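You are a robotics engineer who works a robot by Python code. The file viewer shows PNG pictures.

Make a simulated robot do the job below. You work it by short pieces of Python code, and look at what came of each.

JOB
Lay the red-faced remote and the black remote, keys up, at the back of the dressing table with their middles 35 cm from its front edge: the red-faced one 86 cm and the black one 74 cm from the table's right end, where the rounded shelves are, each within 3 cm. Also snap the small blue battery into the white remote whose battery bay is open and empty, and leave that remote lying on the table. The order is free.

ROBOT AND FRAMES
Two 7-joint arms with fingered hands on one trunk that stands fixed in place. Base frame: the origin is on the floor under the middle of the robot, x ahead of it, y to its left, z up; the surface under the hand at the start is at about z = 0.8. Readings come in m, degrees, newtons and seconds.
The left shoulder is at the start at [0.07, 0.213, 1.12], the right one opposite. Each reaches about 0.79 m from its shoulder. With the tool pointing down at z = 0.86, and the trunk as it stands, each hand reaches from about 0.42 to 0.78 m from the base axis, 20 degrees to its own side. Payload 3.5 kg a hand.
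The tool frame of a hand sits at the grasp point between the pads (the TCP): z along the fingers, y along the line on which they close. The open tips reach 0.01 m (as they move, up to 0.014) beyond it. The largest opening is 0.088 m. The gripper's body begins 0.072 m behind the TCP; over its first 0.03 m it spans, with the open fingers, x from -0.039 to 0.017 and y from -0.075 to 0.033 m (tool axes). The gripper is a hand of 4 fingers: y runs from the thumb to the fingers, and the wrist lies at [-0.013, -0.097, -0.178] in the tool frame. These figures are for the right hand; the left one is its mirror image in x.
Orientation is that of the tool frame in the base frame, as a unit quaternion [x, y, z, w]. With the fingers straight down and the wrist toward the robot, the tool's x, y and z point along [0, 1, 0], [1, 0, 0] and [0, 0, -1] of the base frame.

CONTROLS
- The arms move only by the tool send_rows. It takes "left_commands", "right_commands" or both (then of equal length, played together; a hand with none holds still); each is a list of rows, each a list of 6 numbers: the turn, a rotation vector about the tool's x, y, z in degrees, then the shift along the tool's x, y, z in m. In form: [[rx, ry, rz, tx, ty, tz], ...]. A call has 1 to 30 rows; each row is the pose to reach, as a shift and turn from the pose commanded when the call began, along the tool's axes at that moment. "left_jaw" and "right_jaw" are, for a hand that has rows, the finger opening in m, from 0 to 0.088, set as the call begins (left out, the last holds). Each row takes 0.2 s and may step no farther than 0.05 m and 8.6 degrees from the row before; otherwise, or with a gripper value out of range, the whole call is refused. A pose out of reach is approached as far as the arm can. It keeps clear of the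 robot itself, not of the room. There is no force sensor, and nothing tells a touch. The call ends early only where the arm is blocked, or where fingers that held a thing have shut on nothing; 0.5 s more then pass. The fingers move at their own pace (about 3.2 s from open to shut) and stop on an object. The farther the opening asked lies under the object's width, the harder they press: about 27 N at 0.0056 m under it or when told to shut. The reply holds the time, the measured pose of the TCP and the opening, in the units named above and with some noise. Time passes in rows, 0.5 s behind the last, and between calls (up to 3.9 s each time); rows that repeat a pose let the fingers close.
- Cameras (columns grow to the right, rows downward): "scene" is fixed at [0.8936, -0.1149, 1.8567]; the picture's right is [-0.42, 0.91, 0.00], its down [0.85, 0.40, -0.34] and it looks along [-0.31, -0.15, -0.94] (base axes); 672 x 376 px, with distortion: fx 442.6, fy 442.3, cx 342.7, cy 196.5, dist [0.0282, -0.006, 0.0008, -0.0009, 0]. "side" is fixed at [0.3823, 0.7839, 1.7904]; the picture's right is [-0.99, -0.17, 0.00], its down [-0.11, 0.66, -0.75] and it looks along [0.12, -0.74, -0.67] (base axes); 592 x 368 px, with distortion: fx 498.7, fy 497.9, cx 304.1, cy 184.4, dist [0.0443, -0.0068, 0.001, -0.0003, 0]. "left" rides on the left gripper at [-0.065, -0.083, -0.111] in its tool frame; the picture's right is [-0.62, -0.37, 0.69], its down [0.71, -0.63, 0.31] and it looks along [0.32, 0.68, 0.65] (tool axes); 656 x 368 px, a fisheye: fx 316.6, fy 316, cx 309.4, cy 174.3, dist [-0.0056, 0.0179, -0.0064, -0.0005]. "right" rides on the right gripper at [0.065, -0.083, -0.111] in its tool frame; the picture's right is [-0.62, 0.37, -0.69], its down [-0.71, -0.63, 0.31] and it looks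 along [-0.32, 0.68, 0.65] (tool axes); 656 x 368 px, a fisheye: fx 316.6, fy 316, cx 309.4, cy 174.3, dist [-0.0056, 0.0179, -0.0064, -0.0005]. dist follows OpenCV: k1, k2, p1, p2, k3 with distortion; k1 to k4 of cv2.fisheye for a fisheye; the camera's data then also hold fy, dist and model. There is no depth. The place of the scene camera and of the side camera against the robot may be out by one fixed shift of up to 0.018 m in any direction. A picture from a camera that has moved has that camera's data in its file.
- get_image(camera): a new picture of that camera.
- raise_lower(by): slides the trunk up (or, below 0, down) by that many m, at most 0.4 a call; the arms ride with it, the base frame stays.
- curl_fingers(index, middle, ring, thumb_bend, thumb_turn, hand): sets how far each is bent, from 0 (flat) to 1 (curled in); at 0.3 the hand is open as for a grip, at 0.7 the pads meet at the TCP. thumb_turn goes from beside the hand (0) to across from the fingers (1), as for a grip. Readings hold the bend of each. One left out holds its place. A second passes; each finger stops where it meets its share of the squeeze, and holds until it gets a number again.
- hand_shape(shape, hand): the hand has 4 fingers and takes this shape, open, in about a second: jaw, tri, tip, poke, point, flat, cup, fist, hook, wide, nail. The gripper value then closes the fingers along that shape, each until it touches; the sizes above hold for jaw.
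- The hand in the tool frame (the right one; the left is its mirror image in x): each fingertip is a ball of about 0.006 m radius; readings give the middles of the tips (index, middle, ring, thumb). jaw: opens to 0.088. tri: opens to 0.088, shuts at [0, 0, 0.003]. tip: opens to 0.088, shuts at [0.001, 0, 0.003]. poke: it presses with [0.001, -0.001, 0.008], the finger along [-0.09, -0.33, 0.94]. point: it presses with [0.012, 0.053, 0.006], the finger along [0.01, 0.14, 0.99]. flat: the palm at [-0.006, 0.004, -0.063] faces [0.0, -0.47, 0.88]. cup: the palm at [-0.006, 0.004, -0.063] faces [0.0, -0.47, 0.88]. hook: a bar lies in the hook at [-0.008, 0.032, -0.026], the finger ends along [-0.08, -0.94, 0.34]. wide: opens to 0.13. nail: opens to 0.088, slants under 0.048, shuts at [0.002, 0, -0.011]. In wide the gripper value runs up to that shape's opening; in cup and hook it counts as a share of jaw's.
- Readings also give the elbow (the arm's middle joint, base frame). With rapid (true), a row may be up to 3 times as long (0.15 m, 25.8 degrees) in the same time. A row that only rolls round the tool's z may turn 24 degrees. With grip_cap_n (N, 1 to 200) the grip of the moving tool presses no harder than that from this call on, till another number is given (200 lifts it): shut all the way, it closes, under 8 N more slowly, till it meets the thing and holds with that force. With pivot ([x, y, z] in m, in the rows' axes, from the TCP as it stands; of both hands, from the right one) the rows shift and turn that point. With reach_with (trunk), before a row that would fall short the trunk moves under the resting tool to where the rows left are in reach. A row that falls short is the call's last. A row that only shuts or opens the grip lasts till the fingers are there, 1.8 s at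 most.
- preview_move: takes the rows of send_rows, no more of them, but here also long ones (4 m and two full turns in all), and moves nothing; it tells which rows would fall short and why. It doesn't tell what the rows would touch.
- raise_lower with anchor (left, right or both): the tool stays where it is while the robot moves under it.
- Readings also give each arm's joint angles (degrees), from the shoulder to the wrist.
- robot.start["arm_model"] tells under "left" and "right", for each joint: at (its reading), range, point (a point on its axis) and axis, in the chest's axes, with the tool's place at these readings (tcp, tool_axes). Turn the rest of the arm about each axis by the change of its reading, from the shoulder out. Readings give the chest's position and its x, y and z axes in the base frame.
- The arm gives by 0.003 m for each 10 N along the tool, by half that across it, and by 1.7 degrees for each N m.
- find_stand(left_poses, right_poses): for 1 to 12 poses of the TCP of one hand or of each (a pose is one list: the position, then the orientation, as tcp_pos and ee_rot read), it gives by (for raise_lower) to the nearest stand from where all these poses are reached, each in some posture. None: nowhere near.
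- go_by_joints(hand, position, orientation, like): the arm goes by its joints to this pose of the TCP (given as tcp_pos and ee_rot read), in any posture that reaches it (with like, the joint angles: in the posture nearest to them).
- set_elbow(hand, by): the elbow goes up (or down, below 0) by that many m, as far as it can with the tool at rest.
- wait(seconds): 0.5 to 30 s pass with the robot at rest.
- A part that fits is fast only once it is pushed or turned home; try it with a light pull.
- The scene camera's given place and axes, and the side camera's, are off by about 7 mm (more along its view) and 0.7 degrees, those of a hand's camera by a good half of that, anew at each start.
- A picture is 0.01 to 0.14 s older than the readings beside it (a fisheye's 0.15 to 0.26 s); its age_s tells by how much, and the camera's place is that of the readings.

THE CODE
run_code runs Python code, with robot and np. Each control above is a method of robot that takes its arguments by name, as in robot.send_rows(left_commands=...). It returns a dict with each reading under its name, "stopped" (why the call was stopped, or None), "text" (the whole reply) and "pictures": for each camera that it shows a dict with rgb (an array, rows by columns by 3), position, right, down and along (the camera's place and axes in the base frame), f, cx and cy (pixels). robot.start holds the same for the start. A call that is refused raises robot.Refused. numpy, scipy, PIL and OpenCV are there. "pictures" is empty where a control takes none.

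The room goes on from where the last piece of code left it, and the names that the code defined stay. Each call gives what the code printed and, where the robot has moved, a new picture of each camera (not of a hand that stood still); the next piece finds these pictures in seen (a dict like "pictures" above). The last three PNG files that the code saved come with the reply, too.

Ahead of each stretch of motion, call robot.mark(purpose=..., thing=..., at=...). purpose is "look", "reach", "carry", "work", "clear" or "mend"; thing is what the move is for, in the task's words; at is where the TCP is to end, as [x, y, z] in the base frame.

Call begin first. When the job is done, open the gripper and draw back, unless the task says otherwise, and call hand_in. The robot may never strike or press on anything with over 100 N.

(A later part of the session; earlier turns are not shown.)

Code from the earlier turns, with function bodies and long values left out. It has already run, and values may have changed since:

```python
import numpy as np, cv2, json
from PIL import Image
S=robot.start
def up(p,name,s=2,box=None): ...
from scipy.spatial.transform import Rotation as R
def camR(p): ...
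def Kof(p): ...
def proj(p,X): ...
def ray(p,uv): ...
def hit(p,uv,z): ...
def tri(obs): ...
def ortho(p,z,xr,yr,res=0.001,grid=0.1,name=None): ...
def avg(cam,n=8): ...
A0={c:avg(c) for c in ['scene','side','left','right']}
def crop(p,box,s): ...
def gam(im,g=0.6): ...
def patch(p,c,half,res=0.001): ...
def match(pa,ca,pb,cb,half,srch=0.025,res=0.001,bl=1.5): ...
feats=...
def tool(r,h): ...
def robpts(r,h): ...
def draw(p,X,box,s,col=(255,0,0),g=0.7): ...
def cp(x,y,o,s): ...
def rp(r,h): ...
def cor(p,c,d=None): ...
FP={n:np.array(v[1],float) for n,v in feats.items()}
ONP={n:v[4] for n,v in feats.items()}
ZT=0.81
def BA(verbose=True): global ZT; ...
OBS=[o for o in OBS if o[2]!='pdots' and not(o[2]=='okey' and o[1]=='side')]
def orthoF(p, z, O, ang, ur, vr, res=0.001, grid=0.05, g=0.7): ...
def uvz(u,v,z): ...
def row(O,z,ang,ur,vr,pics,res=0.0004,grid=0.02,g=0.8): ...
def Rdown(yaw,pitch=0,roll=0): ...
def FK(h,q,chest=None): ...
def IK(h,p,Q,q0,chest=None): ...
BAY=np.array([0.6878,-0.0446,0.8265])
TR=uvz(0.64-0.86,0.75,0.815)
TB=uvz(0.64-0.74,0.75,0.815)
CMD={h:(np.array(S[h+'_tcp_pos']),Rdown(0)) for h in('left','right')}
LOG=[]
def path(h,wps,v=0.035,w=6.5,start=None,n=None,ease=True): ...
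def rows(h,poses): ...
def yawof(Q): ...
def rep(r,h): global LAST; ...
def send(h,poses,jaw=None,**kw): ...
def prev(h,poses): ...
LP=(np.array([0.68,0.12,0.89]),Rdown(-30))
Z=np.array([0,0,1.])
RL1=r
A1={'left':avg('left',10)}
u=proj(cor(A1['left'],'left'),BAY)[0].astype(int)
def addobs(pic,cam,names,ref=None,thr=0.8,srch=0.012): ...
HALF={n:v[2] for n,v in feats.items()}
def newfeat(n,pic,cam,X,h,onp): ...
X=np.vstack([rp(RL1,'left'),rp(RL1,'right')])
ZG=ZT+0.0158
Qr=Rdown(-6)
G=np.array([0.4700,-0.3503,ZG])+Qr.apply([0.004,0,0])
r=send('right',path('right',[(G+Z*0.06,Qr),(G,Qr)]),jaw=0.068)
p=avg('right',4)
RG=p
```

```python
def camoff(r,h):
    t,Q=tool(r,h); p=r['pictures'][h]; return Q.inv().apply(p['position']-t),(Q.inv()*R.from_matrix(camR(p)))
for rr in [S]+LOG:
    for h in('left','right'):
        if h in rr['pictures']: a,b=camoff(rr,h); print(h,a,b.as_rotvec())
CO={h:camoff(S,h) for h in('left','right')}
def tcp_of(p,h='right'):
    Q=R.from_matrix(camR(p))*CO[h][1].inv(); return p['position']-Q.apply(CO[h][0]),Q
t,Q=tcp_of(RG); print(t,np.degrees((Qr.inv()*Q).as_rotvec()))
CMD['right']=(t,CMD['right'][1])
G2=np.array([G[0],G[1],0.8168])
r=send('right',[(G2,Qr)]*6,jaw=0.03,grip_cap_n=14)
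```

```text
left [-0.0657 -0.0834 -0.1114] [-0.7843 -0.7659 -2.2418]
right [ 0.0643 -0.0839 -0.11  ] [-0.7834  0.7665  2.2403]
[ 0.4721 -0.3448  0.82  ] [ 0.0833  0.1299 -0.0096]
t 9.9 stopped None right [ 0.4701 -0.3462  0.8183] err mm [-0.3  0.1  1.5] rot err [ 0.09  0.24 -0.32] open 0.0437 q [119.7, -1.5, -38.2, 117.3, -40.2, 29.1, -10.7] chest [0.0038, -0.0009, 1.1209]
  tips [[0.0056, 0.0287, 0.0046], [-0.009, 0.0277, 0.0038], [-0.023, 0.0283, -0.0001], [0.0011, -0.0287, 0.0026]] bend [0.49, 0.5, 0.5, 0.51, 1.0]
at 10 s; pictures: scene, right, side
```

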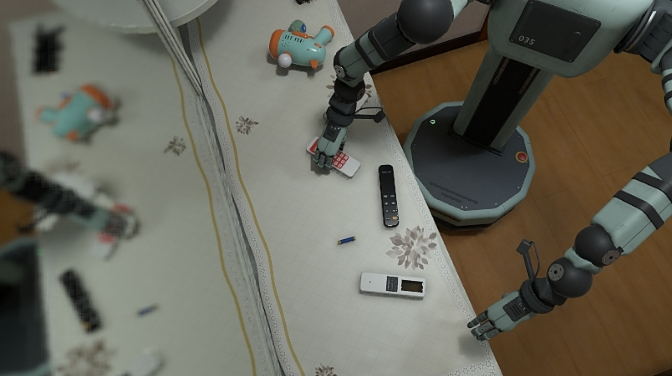

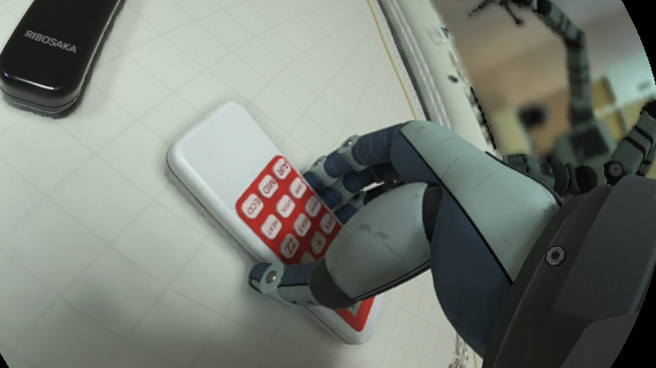

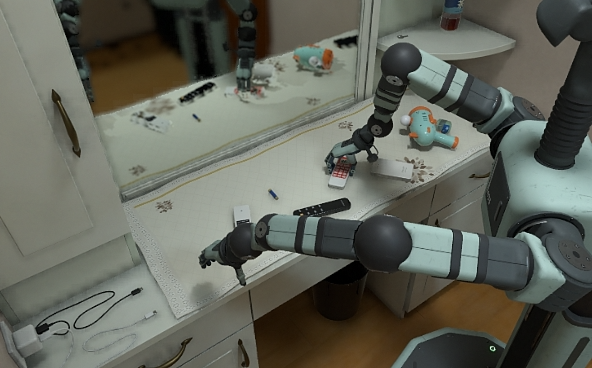

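```python
Qp=Rdown(10); Pp=np.r_[TR[:2],0.8173]+Qp.apply([0.004,0,0])
pp=path('right',[(G2+Z*0.025+[0.004,0,0],Qr),((G2+Pp)/2+Z*0.05,Rdown(2)),(Pp+Z*0.025-[0.004,0,0],Qp),(Pp,Qp)],v=0.022)
pv=prev('right',pp)
if 'every row is in reach' in pv['text']:
    robot.mark(purpose='carry',thing='red-faced remote',at=Pp.tolist())
    r=send('right',pp)
    p=avg('right',6); t,Q=tcp_of(p); print(t,np.degrees((Qp.inv()*Q).as_rotvec()),r['left_tcp_pos'])
```

```text
every row is in reach
right fingertips at the last pose, as now bent (base frame): [[0.71, -0.362, 0.813], [0.712, -0.376, 0.814], [0.714, -0.389, 0.817], [0.654, -0.376, 0.814]]
t 13.6 stopped None right [ 0.6826 -0.3735  0.816 ] err mm [-2.6 -2.7 -1.3] rot err [-0.07 -0.09  0.02] open 0.0433 q [96.6, 16.0, -27.7, 39.0, -38.6, -12.6, 3.7] chest [0.004, -0.0012, 1.121]
  tips [[0.0054, 0.0281, 0.0039], [-0.009, 0.0277, 0.0038], [-0.023, 0.0283, -0.0001], [0.0002, -0.0287, 0.0011]] bend [0.49, 0.5, 0.5, 0.52, 1.0]
[ 0.6813 -0.372   0.8181] [-0.0746 -0.1929  0.3363] [0.6807, 0.12, 0.8907]
at 14 s; pictures: scene, right, side
```

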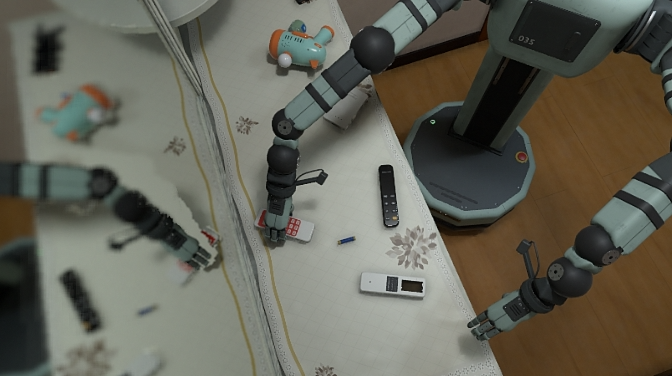

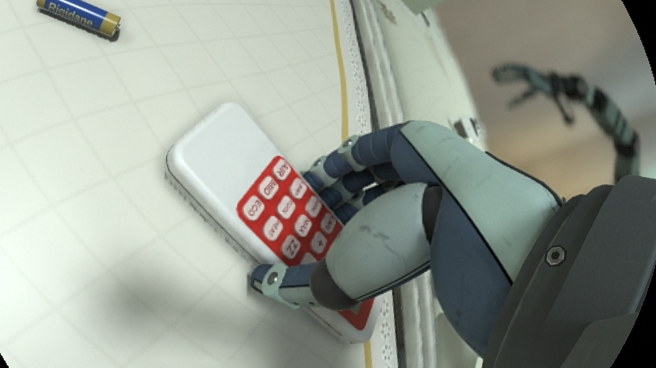

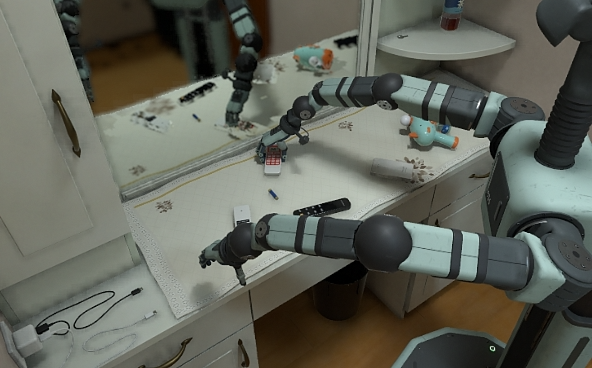

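```python
for h,sx in(('right',1),('left',-1)):
    rv=np.array([-0.78385,0.7662*sx,2.24105*sx]); CO[h]=(np.array([0.065*sx,-0.0833,-0.1108]),R.from_rotvec(rv))
for i in range(5):
    q=robot.get_image(camera='right')['pictures']['right']; t,Q=tcp_of(q); print(q['position'],t,np.degrees((Qp.inv()*Q).as_rotvec()))
RP=avg('right',10)
Image.fromarray(gam(crop(RP,(20,0,140,60),12),0.7)).save('a.png')
sc=avg('scene',2); sd=avg('side',2)
Image.fromarray(np.hstack([orthoF(cor(p,c),0.822,TR,-45,(-0.1,0.1),(-0.15,0.12),0.0004,0.02) for p,c in((RP,'right'),(sc,'scene'),(sd,'side'))])).save('b.png')
```

```text
[ 0.5876 -0.3224  0.9277] [ 0.6809 -0.3728  0.8172] [-0.0791 -0.1894  0.2898]
[ 0.5876 -0.3224  0.9277] [ 0.6809 -0.3728  0.8172] [-0.0791 -0.1894  0.2898]
[ 0.5876 -0.3224  0.9277] [ 0.6809 -0.3728  0.8172] [-0.0791 -0.1894  0.2898]
[ 0.5876 -0.3224  0.9277] [ 0.6809 -0.3728  0.8172] [-0.0791 -0.1894  0.2898]
[ 0.5876 -0.3224  0.9277] [ 0.6809 -0.3728  0.8172] [-0.0791 -0.1894  0.2898]
at 14 s; pictures: a.png, b.png
```

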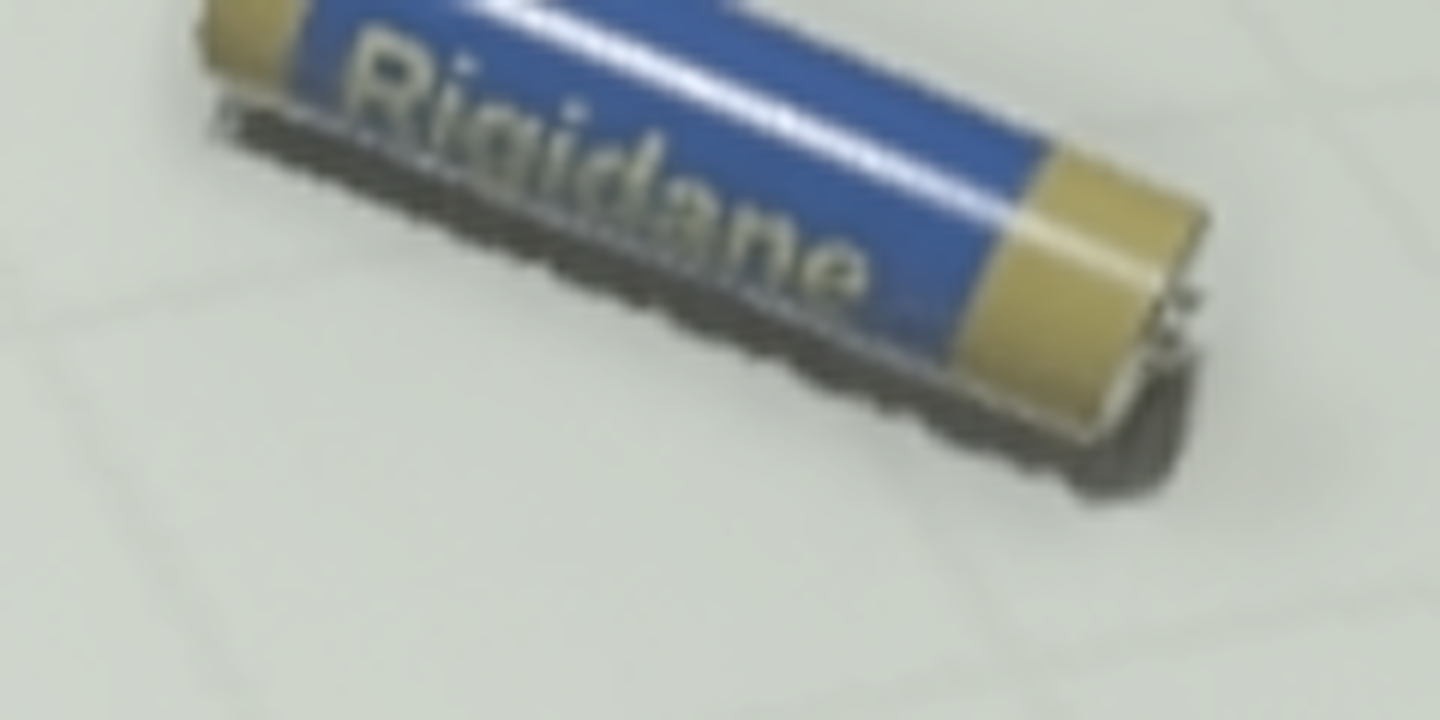

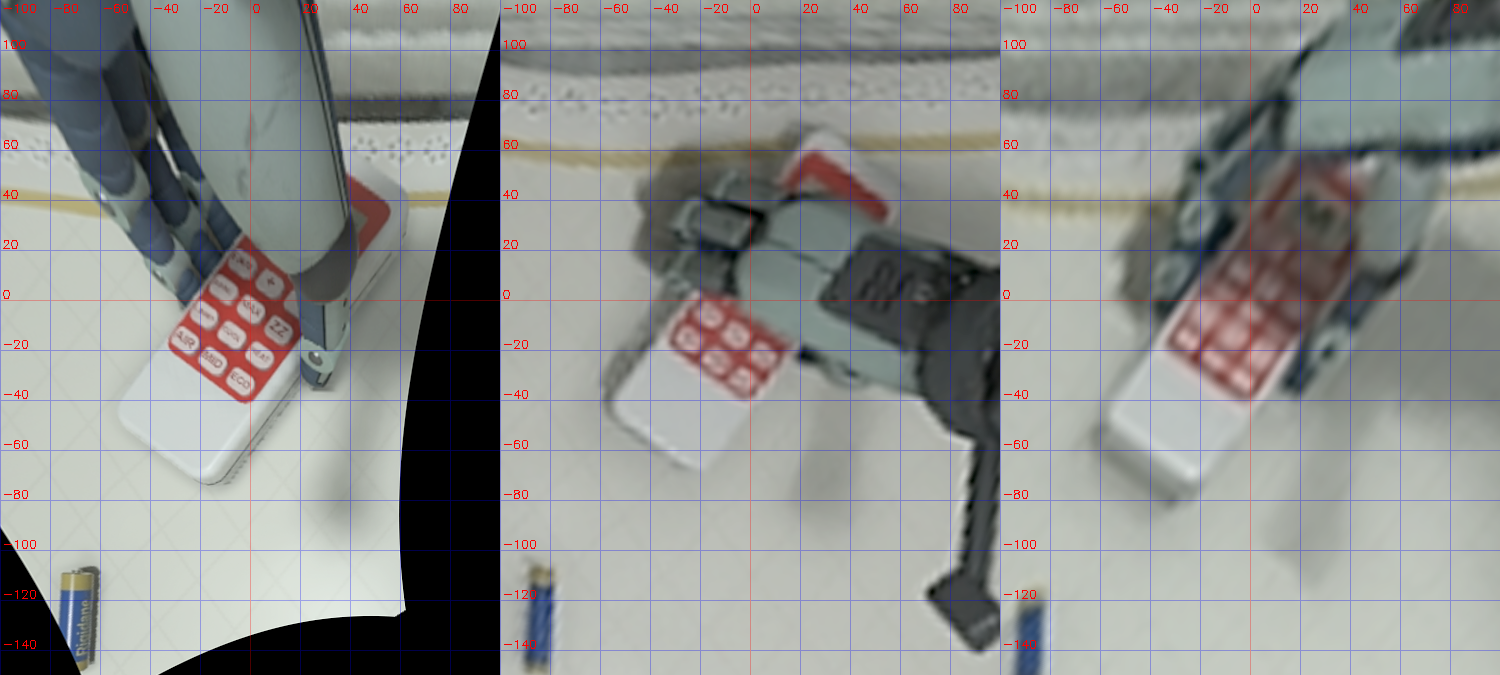

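```python
Qb=Rdown(-61.2); GB=np.array([0.5057,-0.1812,0.8165])+Qb.apply([0.004,0,0])
up1=[(Pp,Qp)]*3+path('right',[(Pp+Z*0.04+[-0.006,0.003,0],Qp)],n=3)
st=up1[-1]
pb=path('right',[((Pp+GB)/2+Z*0.065,Rdown(-27)),(GB+Z*0.04,Qb),(GB,Qb)],start=st)
pv=prev('right',up1+pb)
if 'every row is in reach' in pv['text']:
    robot.mark(purpose='clear',thing='red-faced remote',at=st[0].tolist())
    r=send('right',up1,jaw=0.062)
    if not r['stopped']:
        robot.mark(purpose='reach',thing='black remote',at=GB.tolist())
        r=send('right',pb)
        RB=avg('right',6); t,Q=tcp_of(RB); print(t,(t-GB)*1000,np.degrees((Qb.inv()*Q).as_rotvec()))
        Image.fromarray(orthoF(cor(RB,'right'),0.821,(0.5057,-0.1812),28.8,(-0.06,0.06),(-0.1,0.1),0.00025,0.01)).save('a.png')
```

```text
every row is in reach
right fingertips at the last pose, as now bent (base frame): [[0.524, -0.202, 0.812], [0.512, -0.209, 0.813], [0.5, -0.216, 0.816], [0.493, -0.155, 0.814]]
t 17.0 stopped None right [ 0.6755 -0.3673  0.8556] err mm [-3.7  0.5 -1.7] rot err [0.   0.   0.02] open 0.0621 q [105.1, 12.8, -31.2, 49.6, -40.3, -11.3, 2.5] chest [0.0042, -0.0001, 1.1206]
  tips [[0.0048, 0.0375, 0.0033], [-0.0103, 0.0373, 0.0033], [-0.0231, 0.0377, 0.0003], [-0.001, -0.0373, 0.0032]] bend [0.42, 0.42, 0.42, 0.42, 0.99]
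t 21.2 stopped None right [ 0.5076 -0.1797  0.8144] err mm [-1.6 -0.4 -2.1] rot err [0.11 0.03 0.09] open 0.0621 q [120.9, -12.9, 19.7, 99.9, 47.7, -9.3, 68.8] chest [0.0038, 0.0006, 1.1194]
  tips [[0.0048, 0.0375, 0.0033], [-0.0103, 0.0373, 0.0033], [-0.0231, 0.0377, 0.0003], [-0.001, -0.0373, 0.0032]] bend [0.42, 0.42, 0.42, 0.42, 0.99]
[ 0.5066 -0.1783  0.8148] [-2.5704  0.9855 -1.6828] [ 0.2644 -0.0879  0.1869]
at 21 s; pictures: scene, right, side, a.png
```

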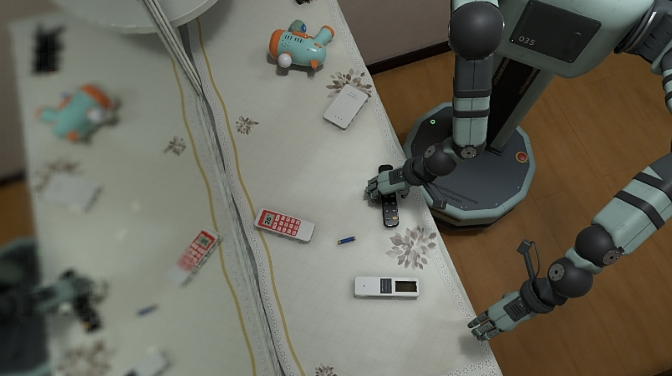

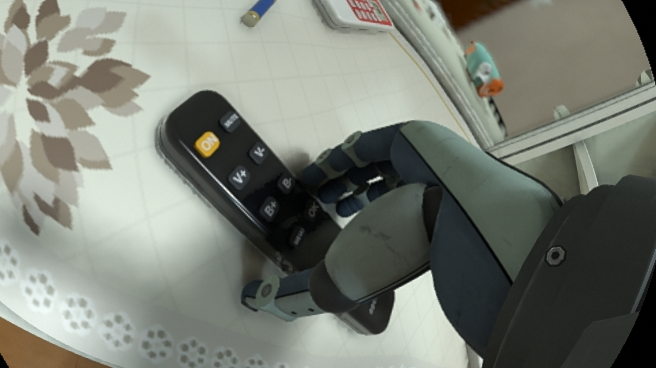

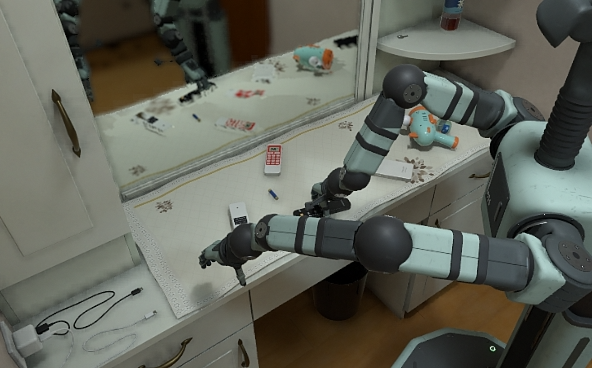

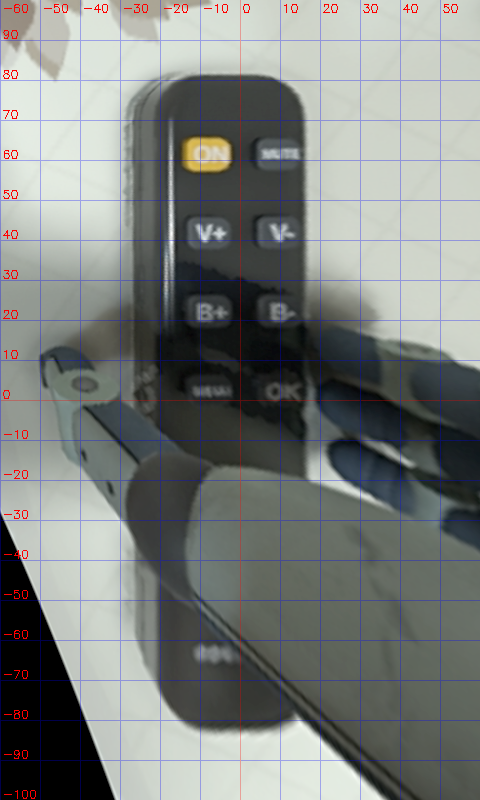

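```python
sc2=avg('scene',2); lf2=avg('left',8)
print(r['left_tcp_pos'],r['left_ee_rot'],r['text'])
d=np.abs(sc2['rgb'].astype(int)-A1['scene']['rgb'].astype(int)).astype(np.uint8)
up(np.clip(d.astype(int)*3,0,255).astype(np.uint8),'a.png',2)
Image.fromarray(row((0.703,-0.087),0.8248,-71,(-0.05,0.05),(-0.1,0.11),[cor(sc,'scene'),cor(sc2,'scene'),cor(lf2,'left')],res=0.00025,grid=0.01)).save('b.png')
up(lf2,'c.png',2)
```

```text
[0.6807, 0.1212, 0.8897] [0.867, 0.499, 0.002, 0.0] time: 21.2
left_tcp_pos: [0.6807, 0.1212, 0.8897]
left_ee_rot: [0.867, 0.499, 0.002, 0.0]
left_opening: 0.0877
left_shape: jaw
left_bend: [0.3, 0.3, 0.3, 0.3, 0.97]
left_fingertips: [[-0.0052, 0.0488, 0.0013], [0.009, 0.0498, 0.0034], [0.0232, 0.0489, 0.0005], [-0.0001, -0.0495, 0.0008]]
left_joint angles: [110.5, 13.8, 36.6, 62.2, 17.2, -18.9, -50.1]
left_elbow: [0.3508, 0.2658, 1.1982]
right_tcp_pos: [0.5076, -0.1797, 0.8144]
right_ee_rot: [0.969, 0.248, 0.0, -0.001]
right_opening: 0.0621
right_shape: jaw
right_bend: [0.42, 0.42, 0.42, 0.42, 0.99]
right_fingertips: [[0.0048, 0.0375, 0.0033], [-0.0103, 0.0373, 0.0033], [-0.0231, 0.0377, 0.0003], [-0.001, -0.0373, 0.0032]]
right_joint angles: [120.9, -12.9, 19.7, 99.9, 47.7, -9.3, 68.8]
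right_elbow: [0.3297, -0.1371, 1.243]
right joints allow a turn about the tool's z of: [160.0, -280.0]
trunk travel left (down, up): [-0.684, 0.156]
chest position: [0.0038, 0.0006, 1.1194]
chest axes: [[1.0, 0.0, -0.0041], [0.0, 1.0, -0.0005], [0.0041, 0.0005, 1.0]]
at 21 s; pictures: a.png, b.png, c.png
```

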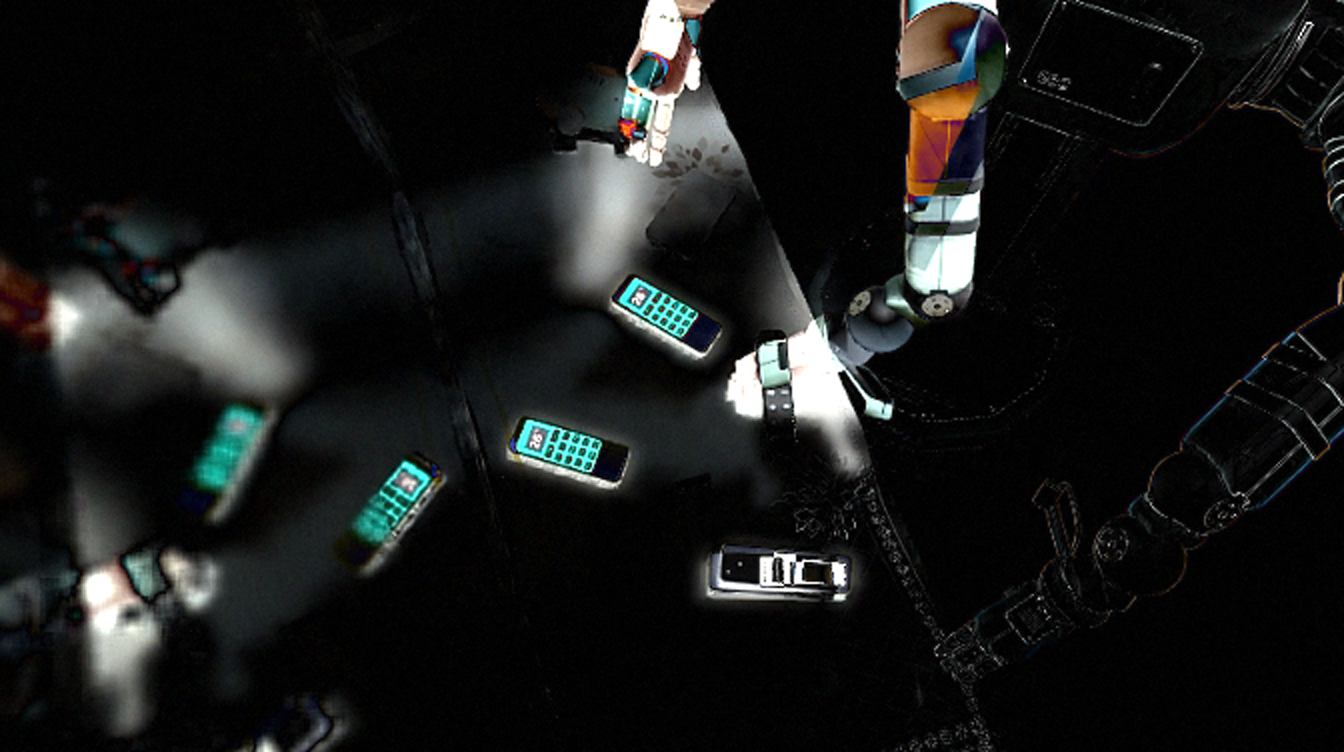

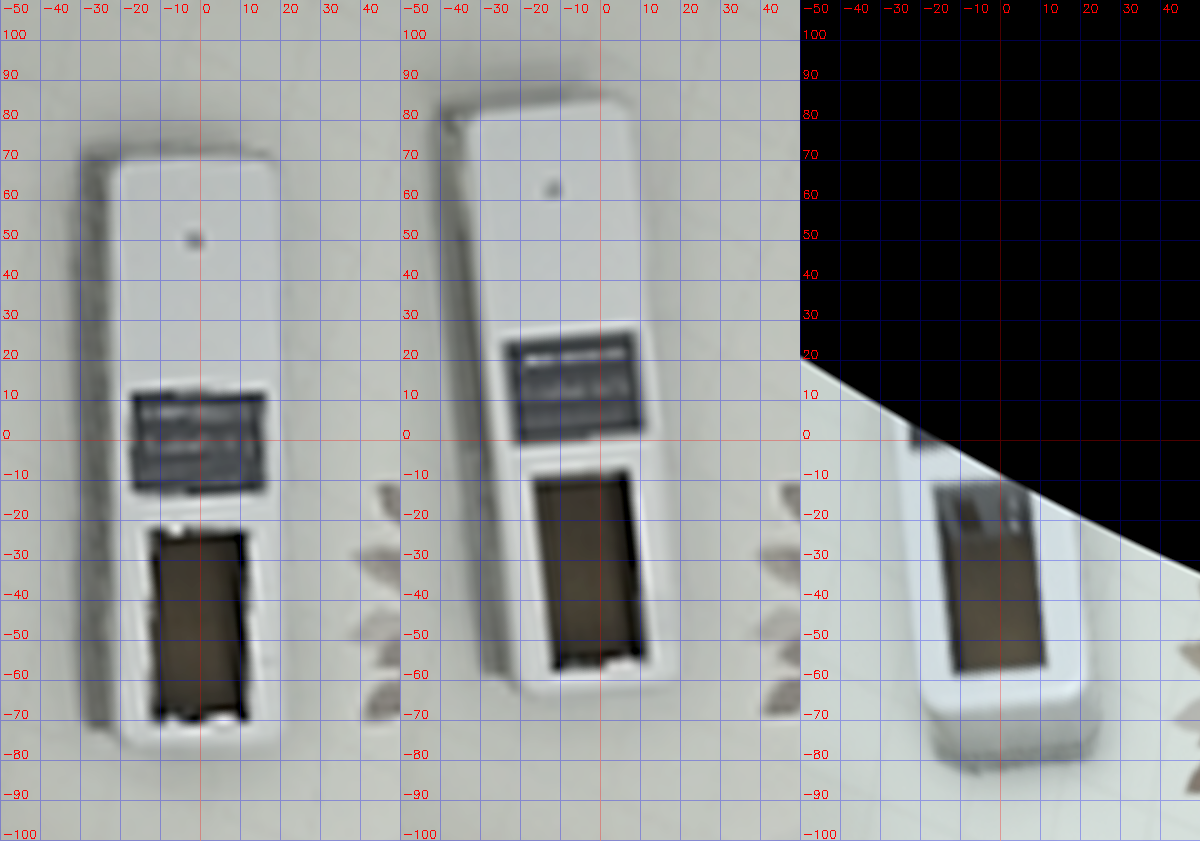

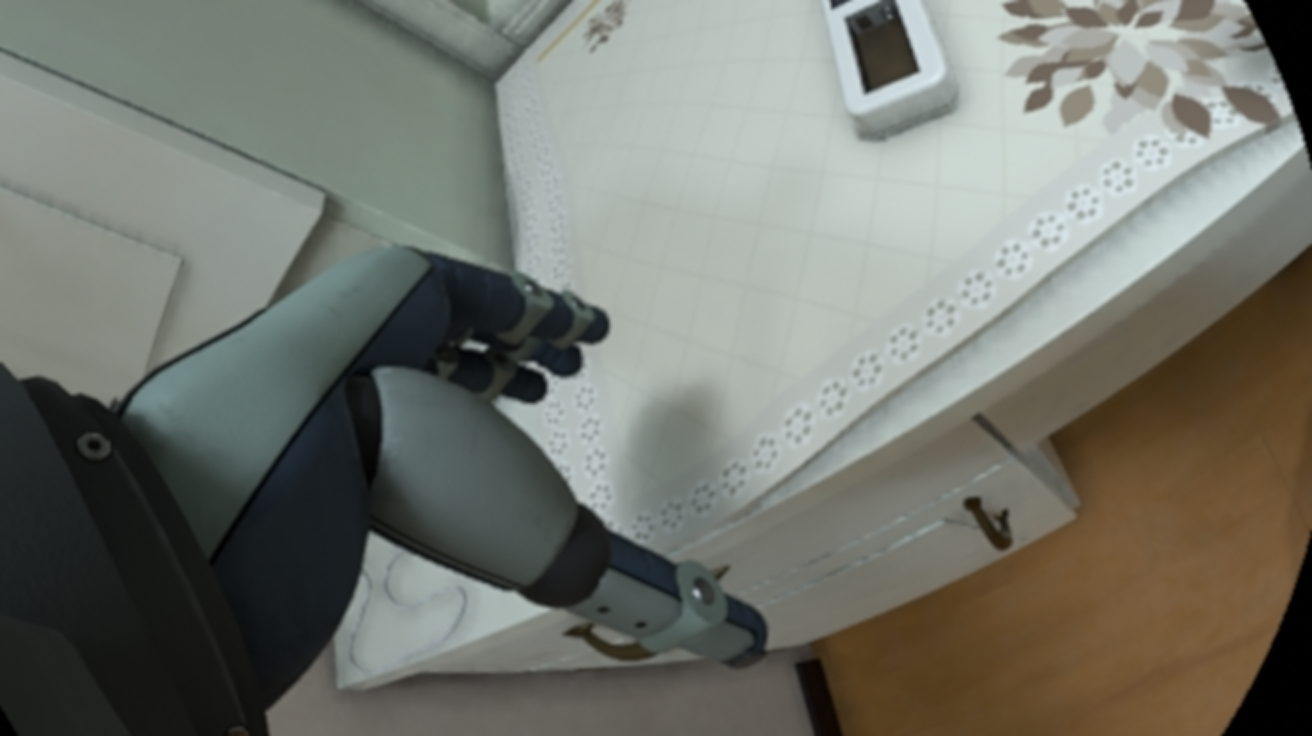

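```python
r=send('right',[(GB,Qb)]*6,jaw=0.02,grip_cap_n=14)
Pb=np.r_[TB[:2],GB[2]+0.0003]+Qp.apply([0.004,0,0])+[0.002,0,0]
pp=path('right',[(GB+Z*0.03+[0,-0.003,0],Qb),((GB+Pb)/2+Z*0.055+[-0.01,0,0],Rdown(-25)),(Pb+Z*0.028+[0,0.003,0],Qp),(Pb,Qp)],v=0.024,w=6)
pv=prev('right',pp)
if 'every row is in reach' in pv['text'] and 0.03<r['right_opening']<0.042:
    robot.mark(purpose='carry',thing='black remote',at=Pb.tolist())
    r=send('right',pp)
    RB2=avg('right',4); sc=avg('scene',2); sd=avg('side',2)
    Image.fromarray(np.hstack([orthoF(cor(p,c),0.821,TB,-45,(-0.2,0.1),(-0.15,0.12),0.0005,0.02) for p,c in((RB2,'right'),(sc,'scene'),(sd,'side'))])).save('b.png')
```

```text
t 23.4 stopped None right [ 0.5073 -0.1792  0.814 ] err mm [-1.9  0.1 -2.5] rot err [0.11 0.03 0.09] open 0.0309 q [121.0, -12.8, 19.7, 100.2, 47.7, -9.2, 68.9] chest [0.0038, 0.0007, 1.1194]
  tips [[0.0043, 0.0193, 0.0032], [-0.0087, 0.0206, 0.0028], [-0.023, 0.0199, 0.0], [0.0008, -0.0254, 0.003]] bend [0.57, 0.57, 0.58, 0.55, 1.0]
every row is in reach
right fingertips at the last pose, as now bent (base frame): [[0.619, -0.448, 0.813], [0.621, -0.462, 0.813], [0.624, -0.476, 0.816], [0.575, -0.46, 0.813]]
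t 27.5 stopped None right [ 0.6006 -0.4594  0.8203] err mm [-1.7 -3.7  3.5] rot err [-0.34  0.13  0.02] open 0.0309 q [112.0, 35.8, -8.7, 63.2, -23.2, -16.3, -35.2] chest [0.0022, -0.0002, 1.1203]
  tips [[0.0043, 0.0193, 0.0032], [-0.0087, 0.0206, 0.0028], [-0.023, 0.0199, 0.0], [0.0008, -0.0254, 0.003]] bend [0.57, 0.58, 0.58, 0.55, 1.0]
at 28 s; pictures: scene, right, side, b.png
```

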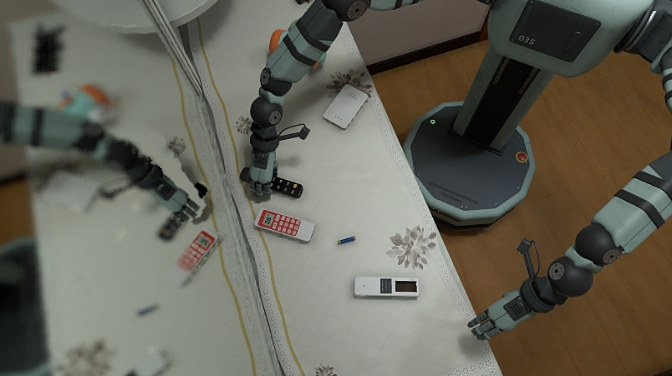

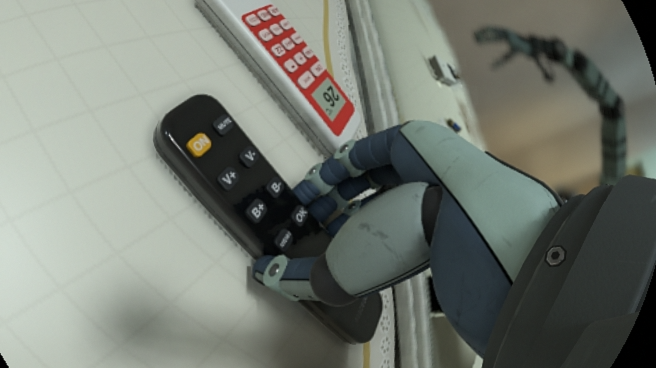

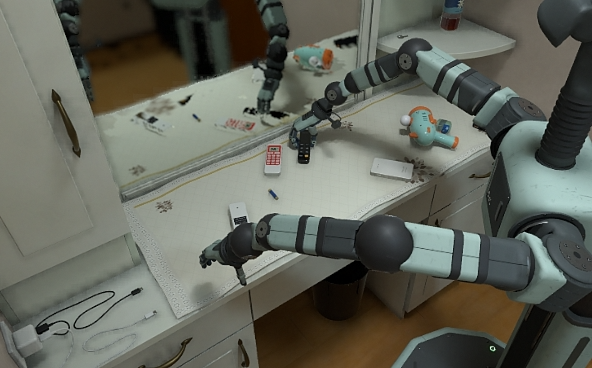

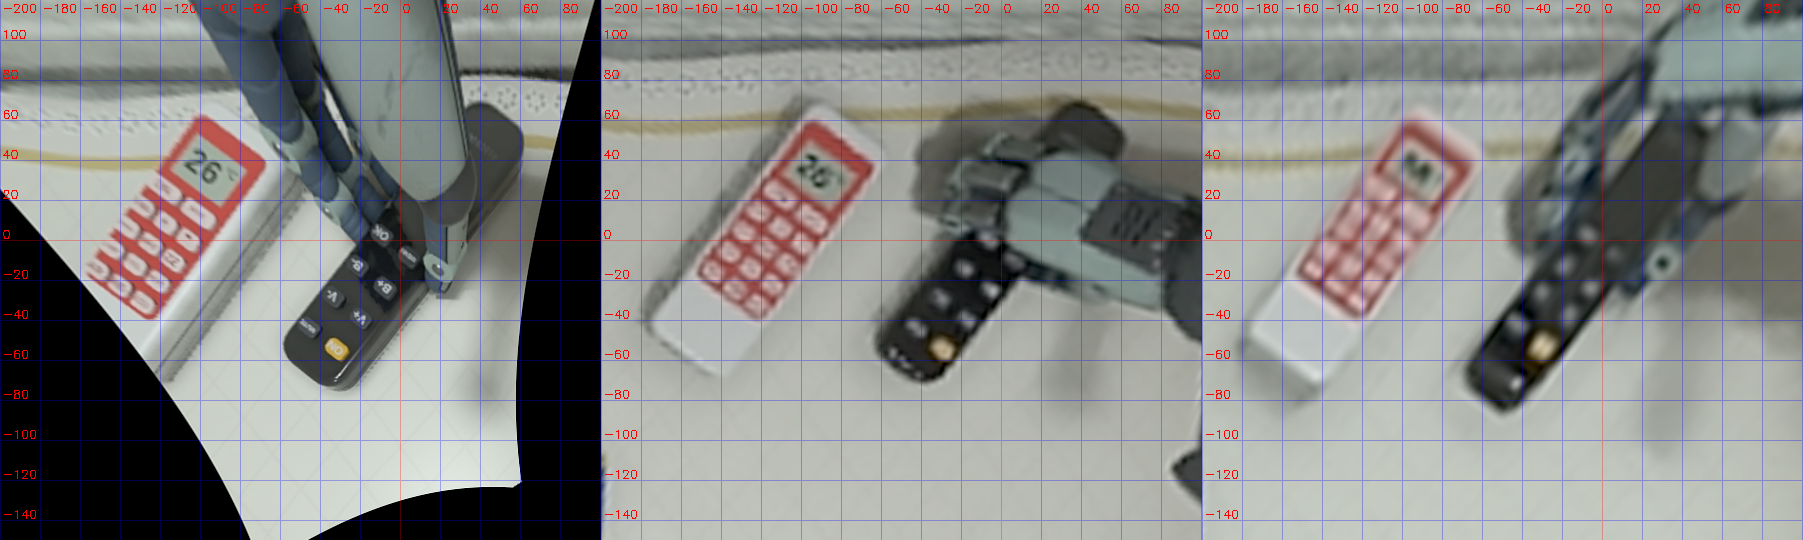

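```python
Image.fromarray(np.hstack([gam(crop(RB,(140,70,420,360),3.3),0.55),gam(crop(RB2,(140,70,420,360),3.3),0.55)])).save('a.png')
Image.fromarray(np.hstack([gam(crop(sd,(275,110,340,175),12),0.55),gam(crop(sc,(235,150,313,215),12),0.55)])).save('b.png')
print(tcp_of(RB2)[0])
```

```text
[ 0.6009 -0.4581  0.821 ]
at 28 s; pictures: a.png, b.png
```

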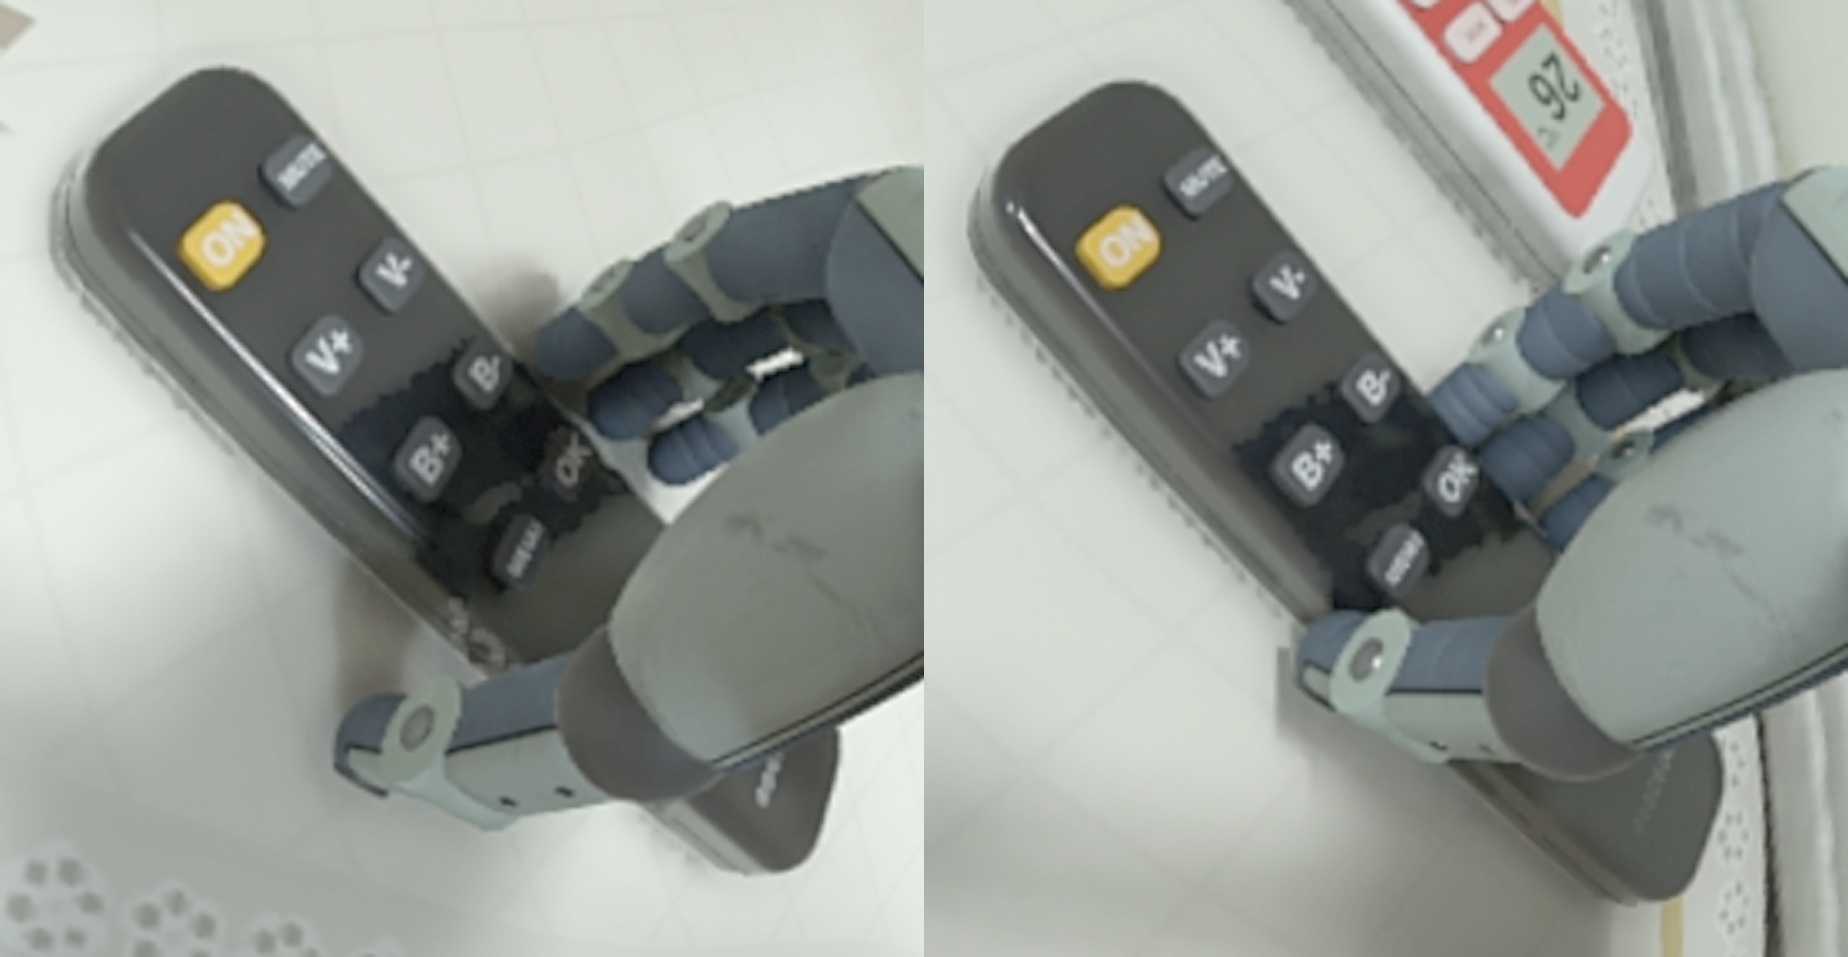

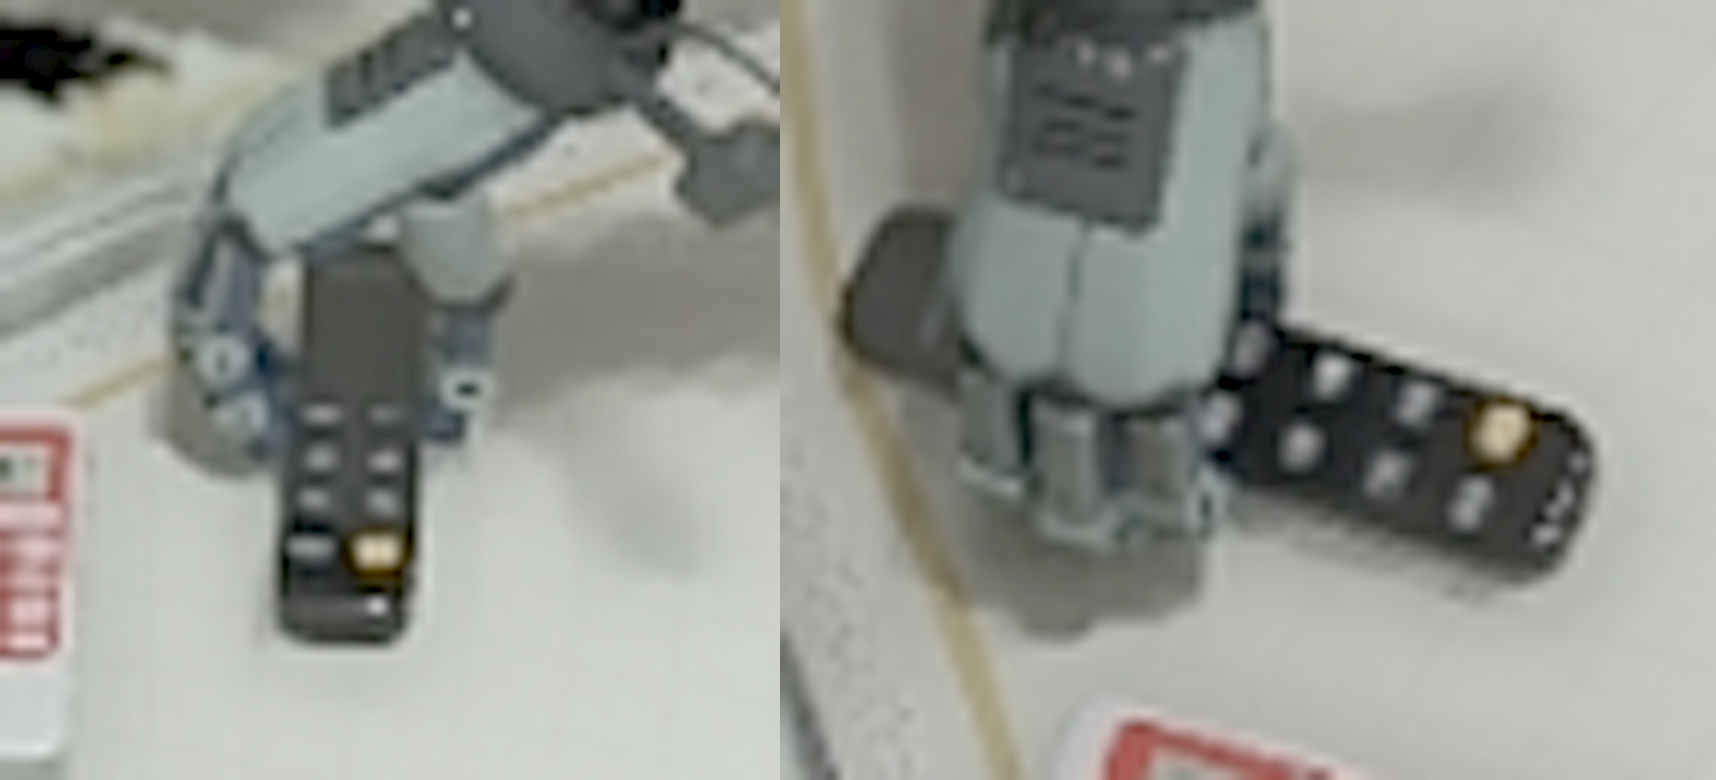

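```python
def okey(p,box):
    im=p['rgb'][box[1]:box[3],box[0]:box[2]].astype(float); w=np.clip(im[...,0]-im[...,2]-35,0,None)*(im[...,1]>0.55*im[...,0])
    yy,xx=np.mgrid[:w.shape[0],:w.shape[1]]; return np.array([box[0]+(w*xx).sum()/w.sum(),box[1]+(w*yy).sum()/w.sum()])
o=[(cor(RB2,'right'),okey(RB2,(180,125,220,165))),(cor(sc,'scene'),okey(sc,(288,178,302,192))),(cor(sd,'side'),okey(sd,(300,150,313,162)))]
print(tri(o),tri(o[1:]))
print('before',hit(cor(RB,'right'),okey(RB,(185,125,230,165)),0.8227),FP['okey'])
print(tri([(cor(A0['scene'],'scene'),okey(A0['scene'],(388,211,402,224))),(cor(A0['side'],'side'),okey(A0['side'],(296,210,308,221)))]))
print(r['right_elbow'],r['chest axes'],FK('right',r['right_joint angles'],r['chest position'])[0])
for rr in LOG: print(np.round((FK('right',rr['right_joint angles'],rr['chest position'])[0]-rr['right_tcp_pos'])*1000,1),rr['chest axes'][2])
```

```text
(array([ 0.5836, -0.399 ,  0.822 ]), [array([0.2, 0.5]), array([0.1, 0.2]), array([ 0.1, -0.1])]) (array([ 0.5835, -0.3994,  0.8216]), [array([0. , 0.2]), array([ 0.2, -0.1])])
before [[ 0.5546 -0.1424  0.8227]] [ 0.5546 -0.1422  0.8227]
(array([ 0.5555, -0.1429,  0.8223]), [array([0., 0.]), array([ 0., -0.])])
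[0.303, -0.3902, 1.1839] [[1.0, 0.0, -0.0028], [0.0, 1.0, 0.0002], [0.0028, -0.0002, 1.0]] [ 0.5984 -0.4569  0.8233]
[-1.8  3.1 -0.3] [0.0032, -0.0003, 1.0]
[-3.2 -0.3  3.3] [0.0039, -0.0004, 1.0]
[-2.9  0.5  1.4] [0.0039, -0.0004, 1.0]
[-2.6  0.8  4.7] [0.0041, -0.0006, 1.0]
[-3.2  1.7  3.7] [0.0045, -0.0006, 1.0]
[-2.1  1.7  2.2] [0.0041, 0.0005, 1.0]
[-2.9  0.4  2.8] [0.004, 0.0005, 1.0]
[-2.2  2.5  3. ] [0.0028, -0.0002, 1.0]
at 28 s; pictures: none, as the robot has not moved
```

```python
# battery axis from the still views
def bat_ends(pics,O,ang,z,res=0.0001):
    return np.hstack([orthoF(p,z,O,ang,(-0.015,0.015),(-0.035,0.035),res,0.005) for p in pics])
Qa=Rdown(45); HA=np.r_[FP['bat'][:2],0.845]
up1=[(Pb+Z*0.003,Qp),(Pb+Z*0.005,Qp),(Pb+Z*0.006,Qp)]+path('right',[(Pb+Z*0.05+[0,0.004,0],Qp)],n=3,start=(Pb+Z*0.006,Qp))
st=up1[-1]
pb=path('right',[((st[0]+HA)/2+Z*0.012,Rdown(28)),(HA,Qa)],start=st,v=0.028)
pv=prev('right',up1+pb+[(HA-Z*0.032,Qa)])
if 'every row is in reach' in pv['text']:
    robot.mark(purpose='clear',thing='black remote',at=st[0].tolist())
    r=send('right',up1,jaw=0.058)
    if not r['stopped']:
        robot.mark(purpose='reach',thing='small blue battery',at=HA.tolist())
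        r=robot.hand_shape(shape='tri',hand='right'); rep(r,'right')
        r=send('right',pb,jaw=0.026)
        RH=avg('right',8); t,Q=tcp_of(RH); print(t,(t-HA)*1000,np.degrees((Qa.inv()*Q).as_rotvec()))
        Image.fromarray(bat_ends([cor(p,c) for p,c in((RH,'right'),(RP,'right'),(RB,'right'),(A0['right'],'right'),(A0['left'],'left'),(A0['scene'],'scene'))],FP['bat'],-45,ZT+0.0052)).save('a.png')
```

```text
every row is in reach
right fingertips at the last pose, as now bent (base frame): [[0.66, -0.21, 0.809], [0.67, -0.22, 0.809], [0.68, -0.23, 0.812], [0.631, -0.244, 0.809]]
t 29.8 stopped None right [ 0.5983 -0.4518  0.8648] err mm [-4.  -0.1 -2. ] rot err [-0.01  0.16  0.18] open 0.0596 q [121.6, 34.0, -12.6, 70.0, -21.4, -17.8, -34.9] chest [0.0057, -0.0013, 1.1195]
  tips [[0.0042, 0.0347, 0.0034], [-0.0095, 0.0349, 0.0032], [-0.0241, 0.0352, -0.0004], [0.0006, -0.0363, 0.0024]] bend [0.44, 0.44, 0.44, 0.42, 0.99]
t 30.7 stopped None right [ 0.5984 -0.4519  0.8648] err mm [-3.9 -0.2 -2. ] rot err [0.06 0.25 0.18] open 0.0813 q [121.7, 34.0, -12.6, 70.0, -21.4, -17.8, -34.9] chest [0.0058, -0.0013, 1.1195]
  tips [[0.0072, 0.0455, 0.0045], [-0.0069, 0.0499, 0.003], [-0.021, -0.0061, -0.0438], [0.0002, -0.0501, 0.0008]] bend [0.33, 0.3, 0.94, 0.35, 0.98]
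t 34.0 stopped None right [ 0.65   -0.2276  0.8442] err mm [-2.  -1.  -0.8] rot err [ 0.19  0.17 -0.23] open 0.0252 q [109.1, 15.7, -0.2, 59.4, -30.2, -25.9, -42.0] chest [0.0039, -0.0025, 1.119]
  tips [[0.0069, 0.0194, 0.0038], [-0.0067, 0.0197, 0.003], [-0.0208, -0.0062, -0.0456], [0.0001, -0.0198, 0.0037]] bend [0.58, 0.58, 0.95, 0.59, 1.0]
[ 0.6491 -0.2266  0.8435] [-2.9206 -0.0462 -1.5052] [ 0.2185 -0.0105 -0.0789]
at 34 s; pictures: scene, right, side, a.png
```

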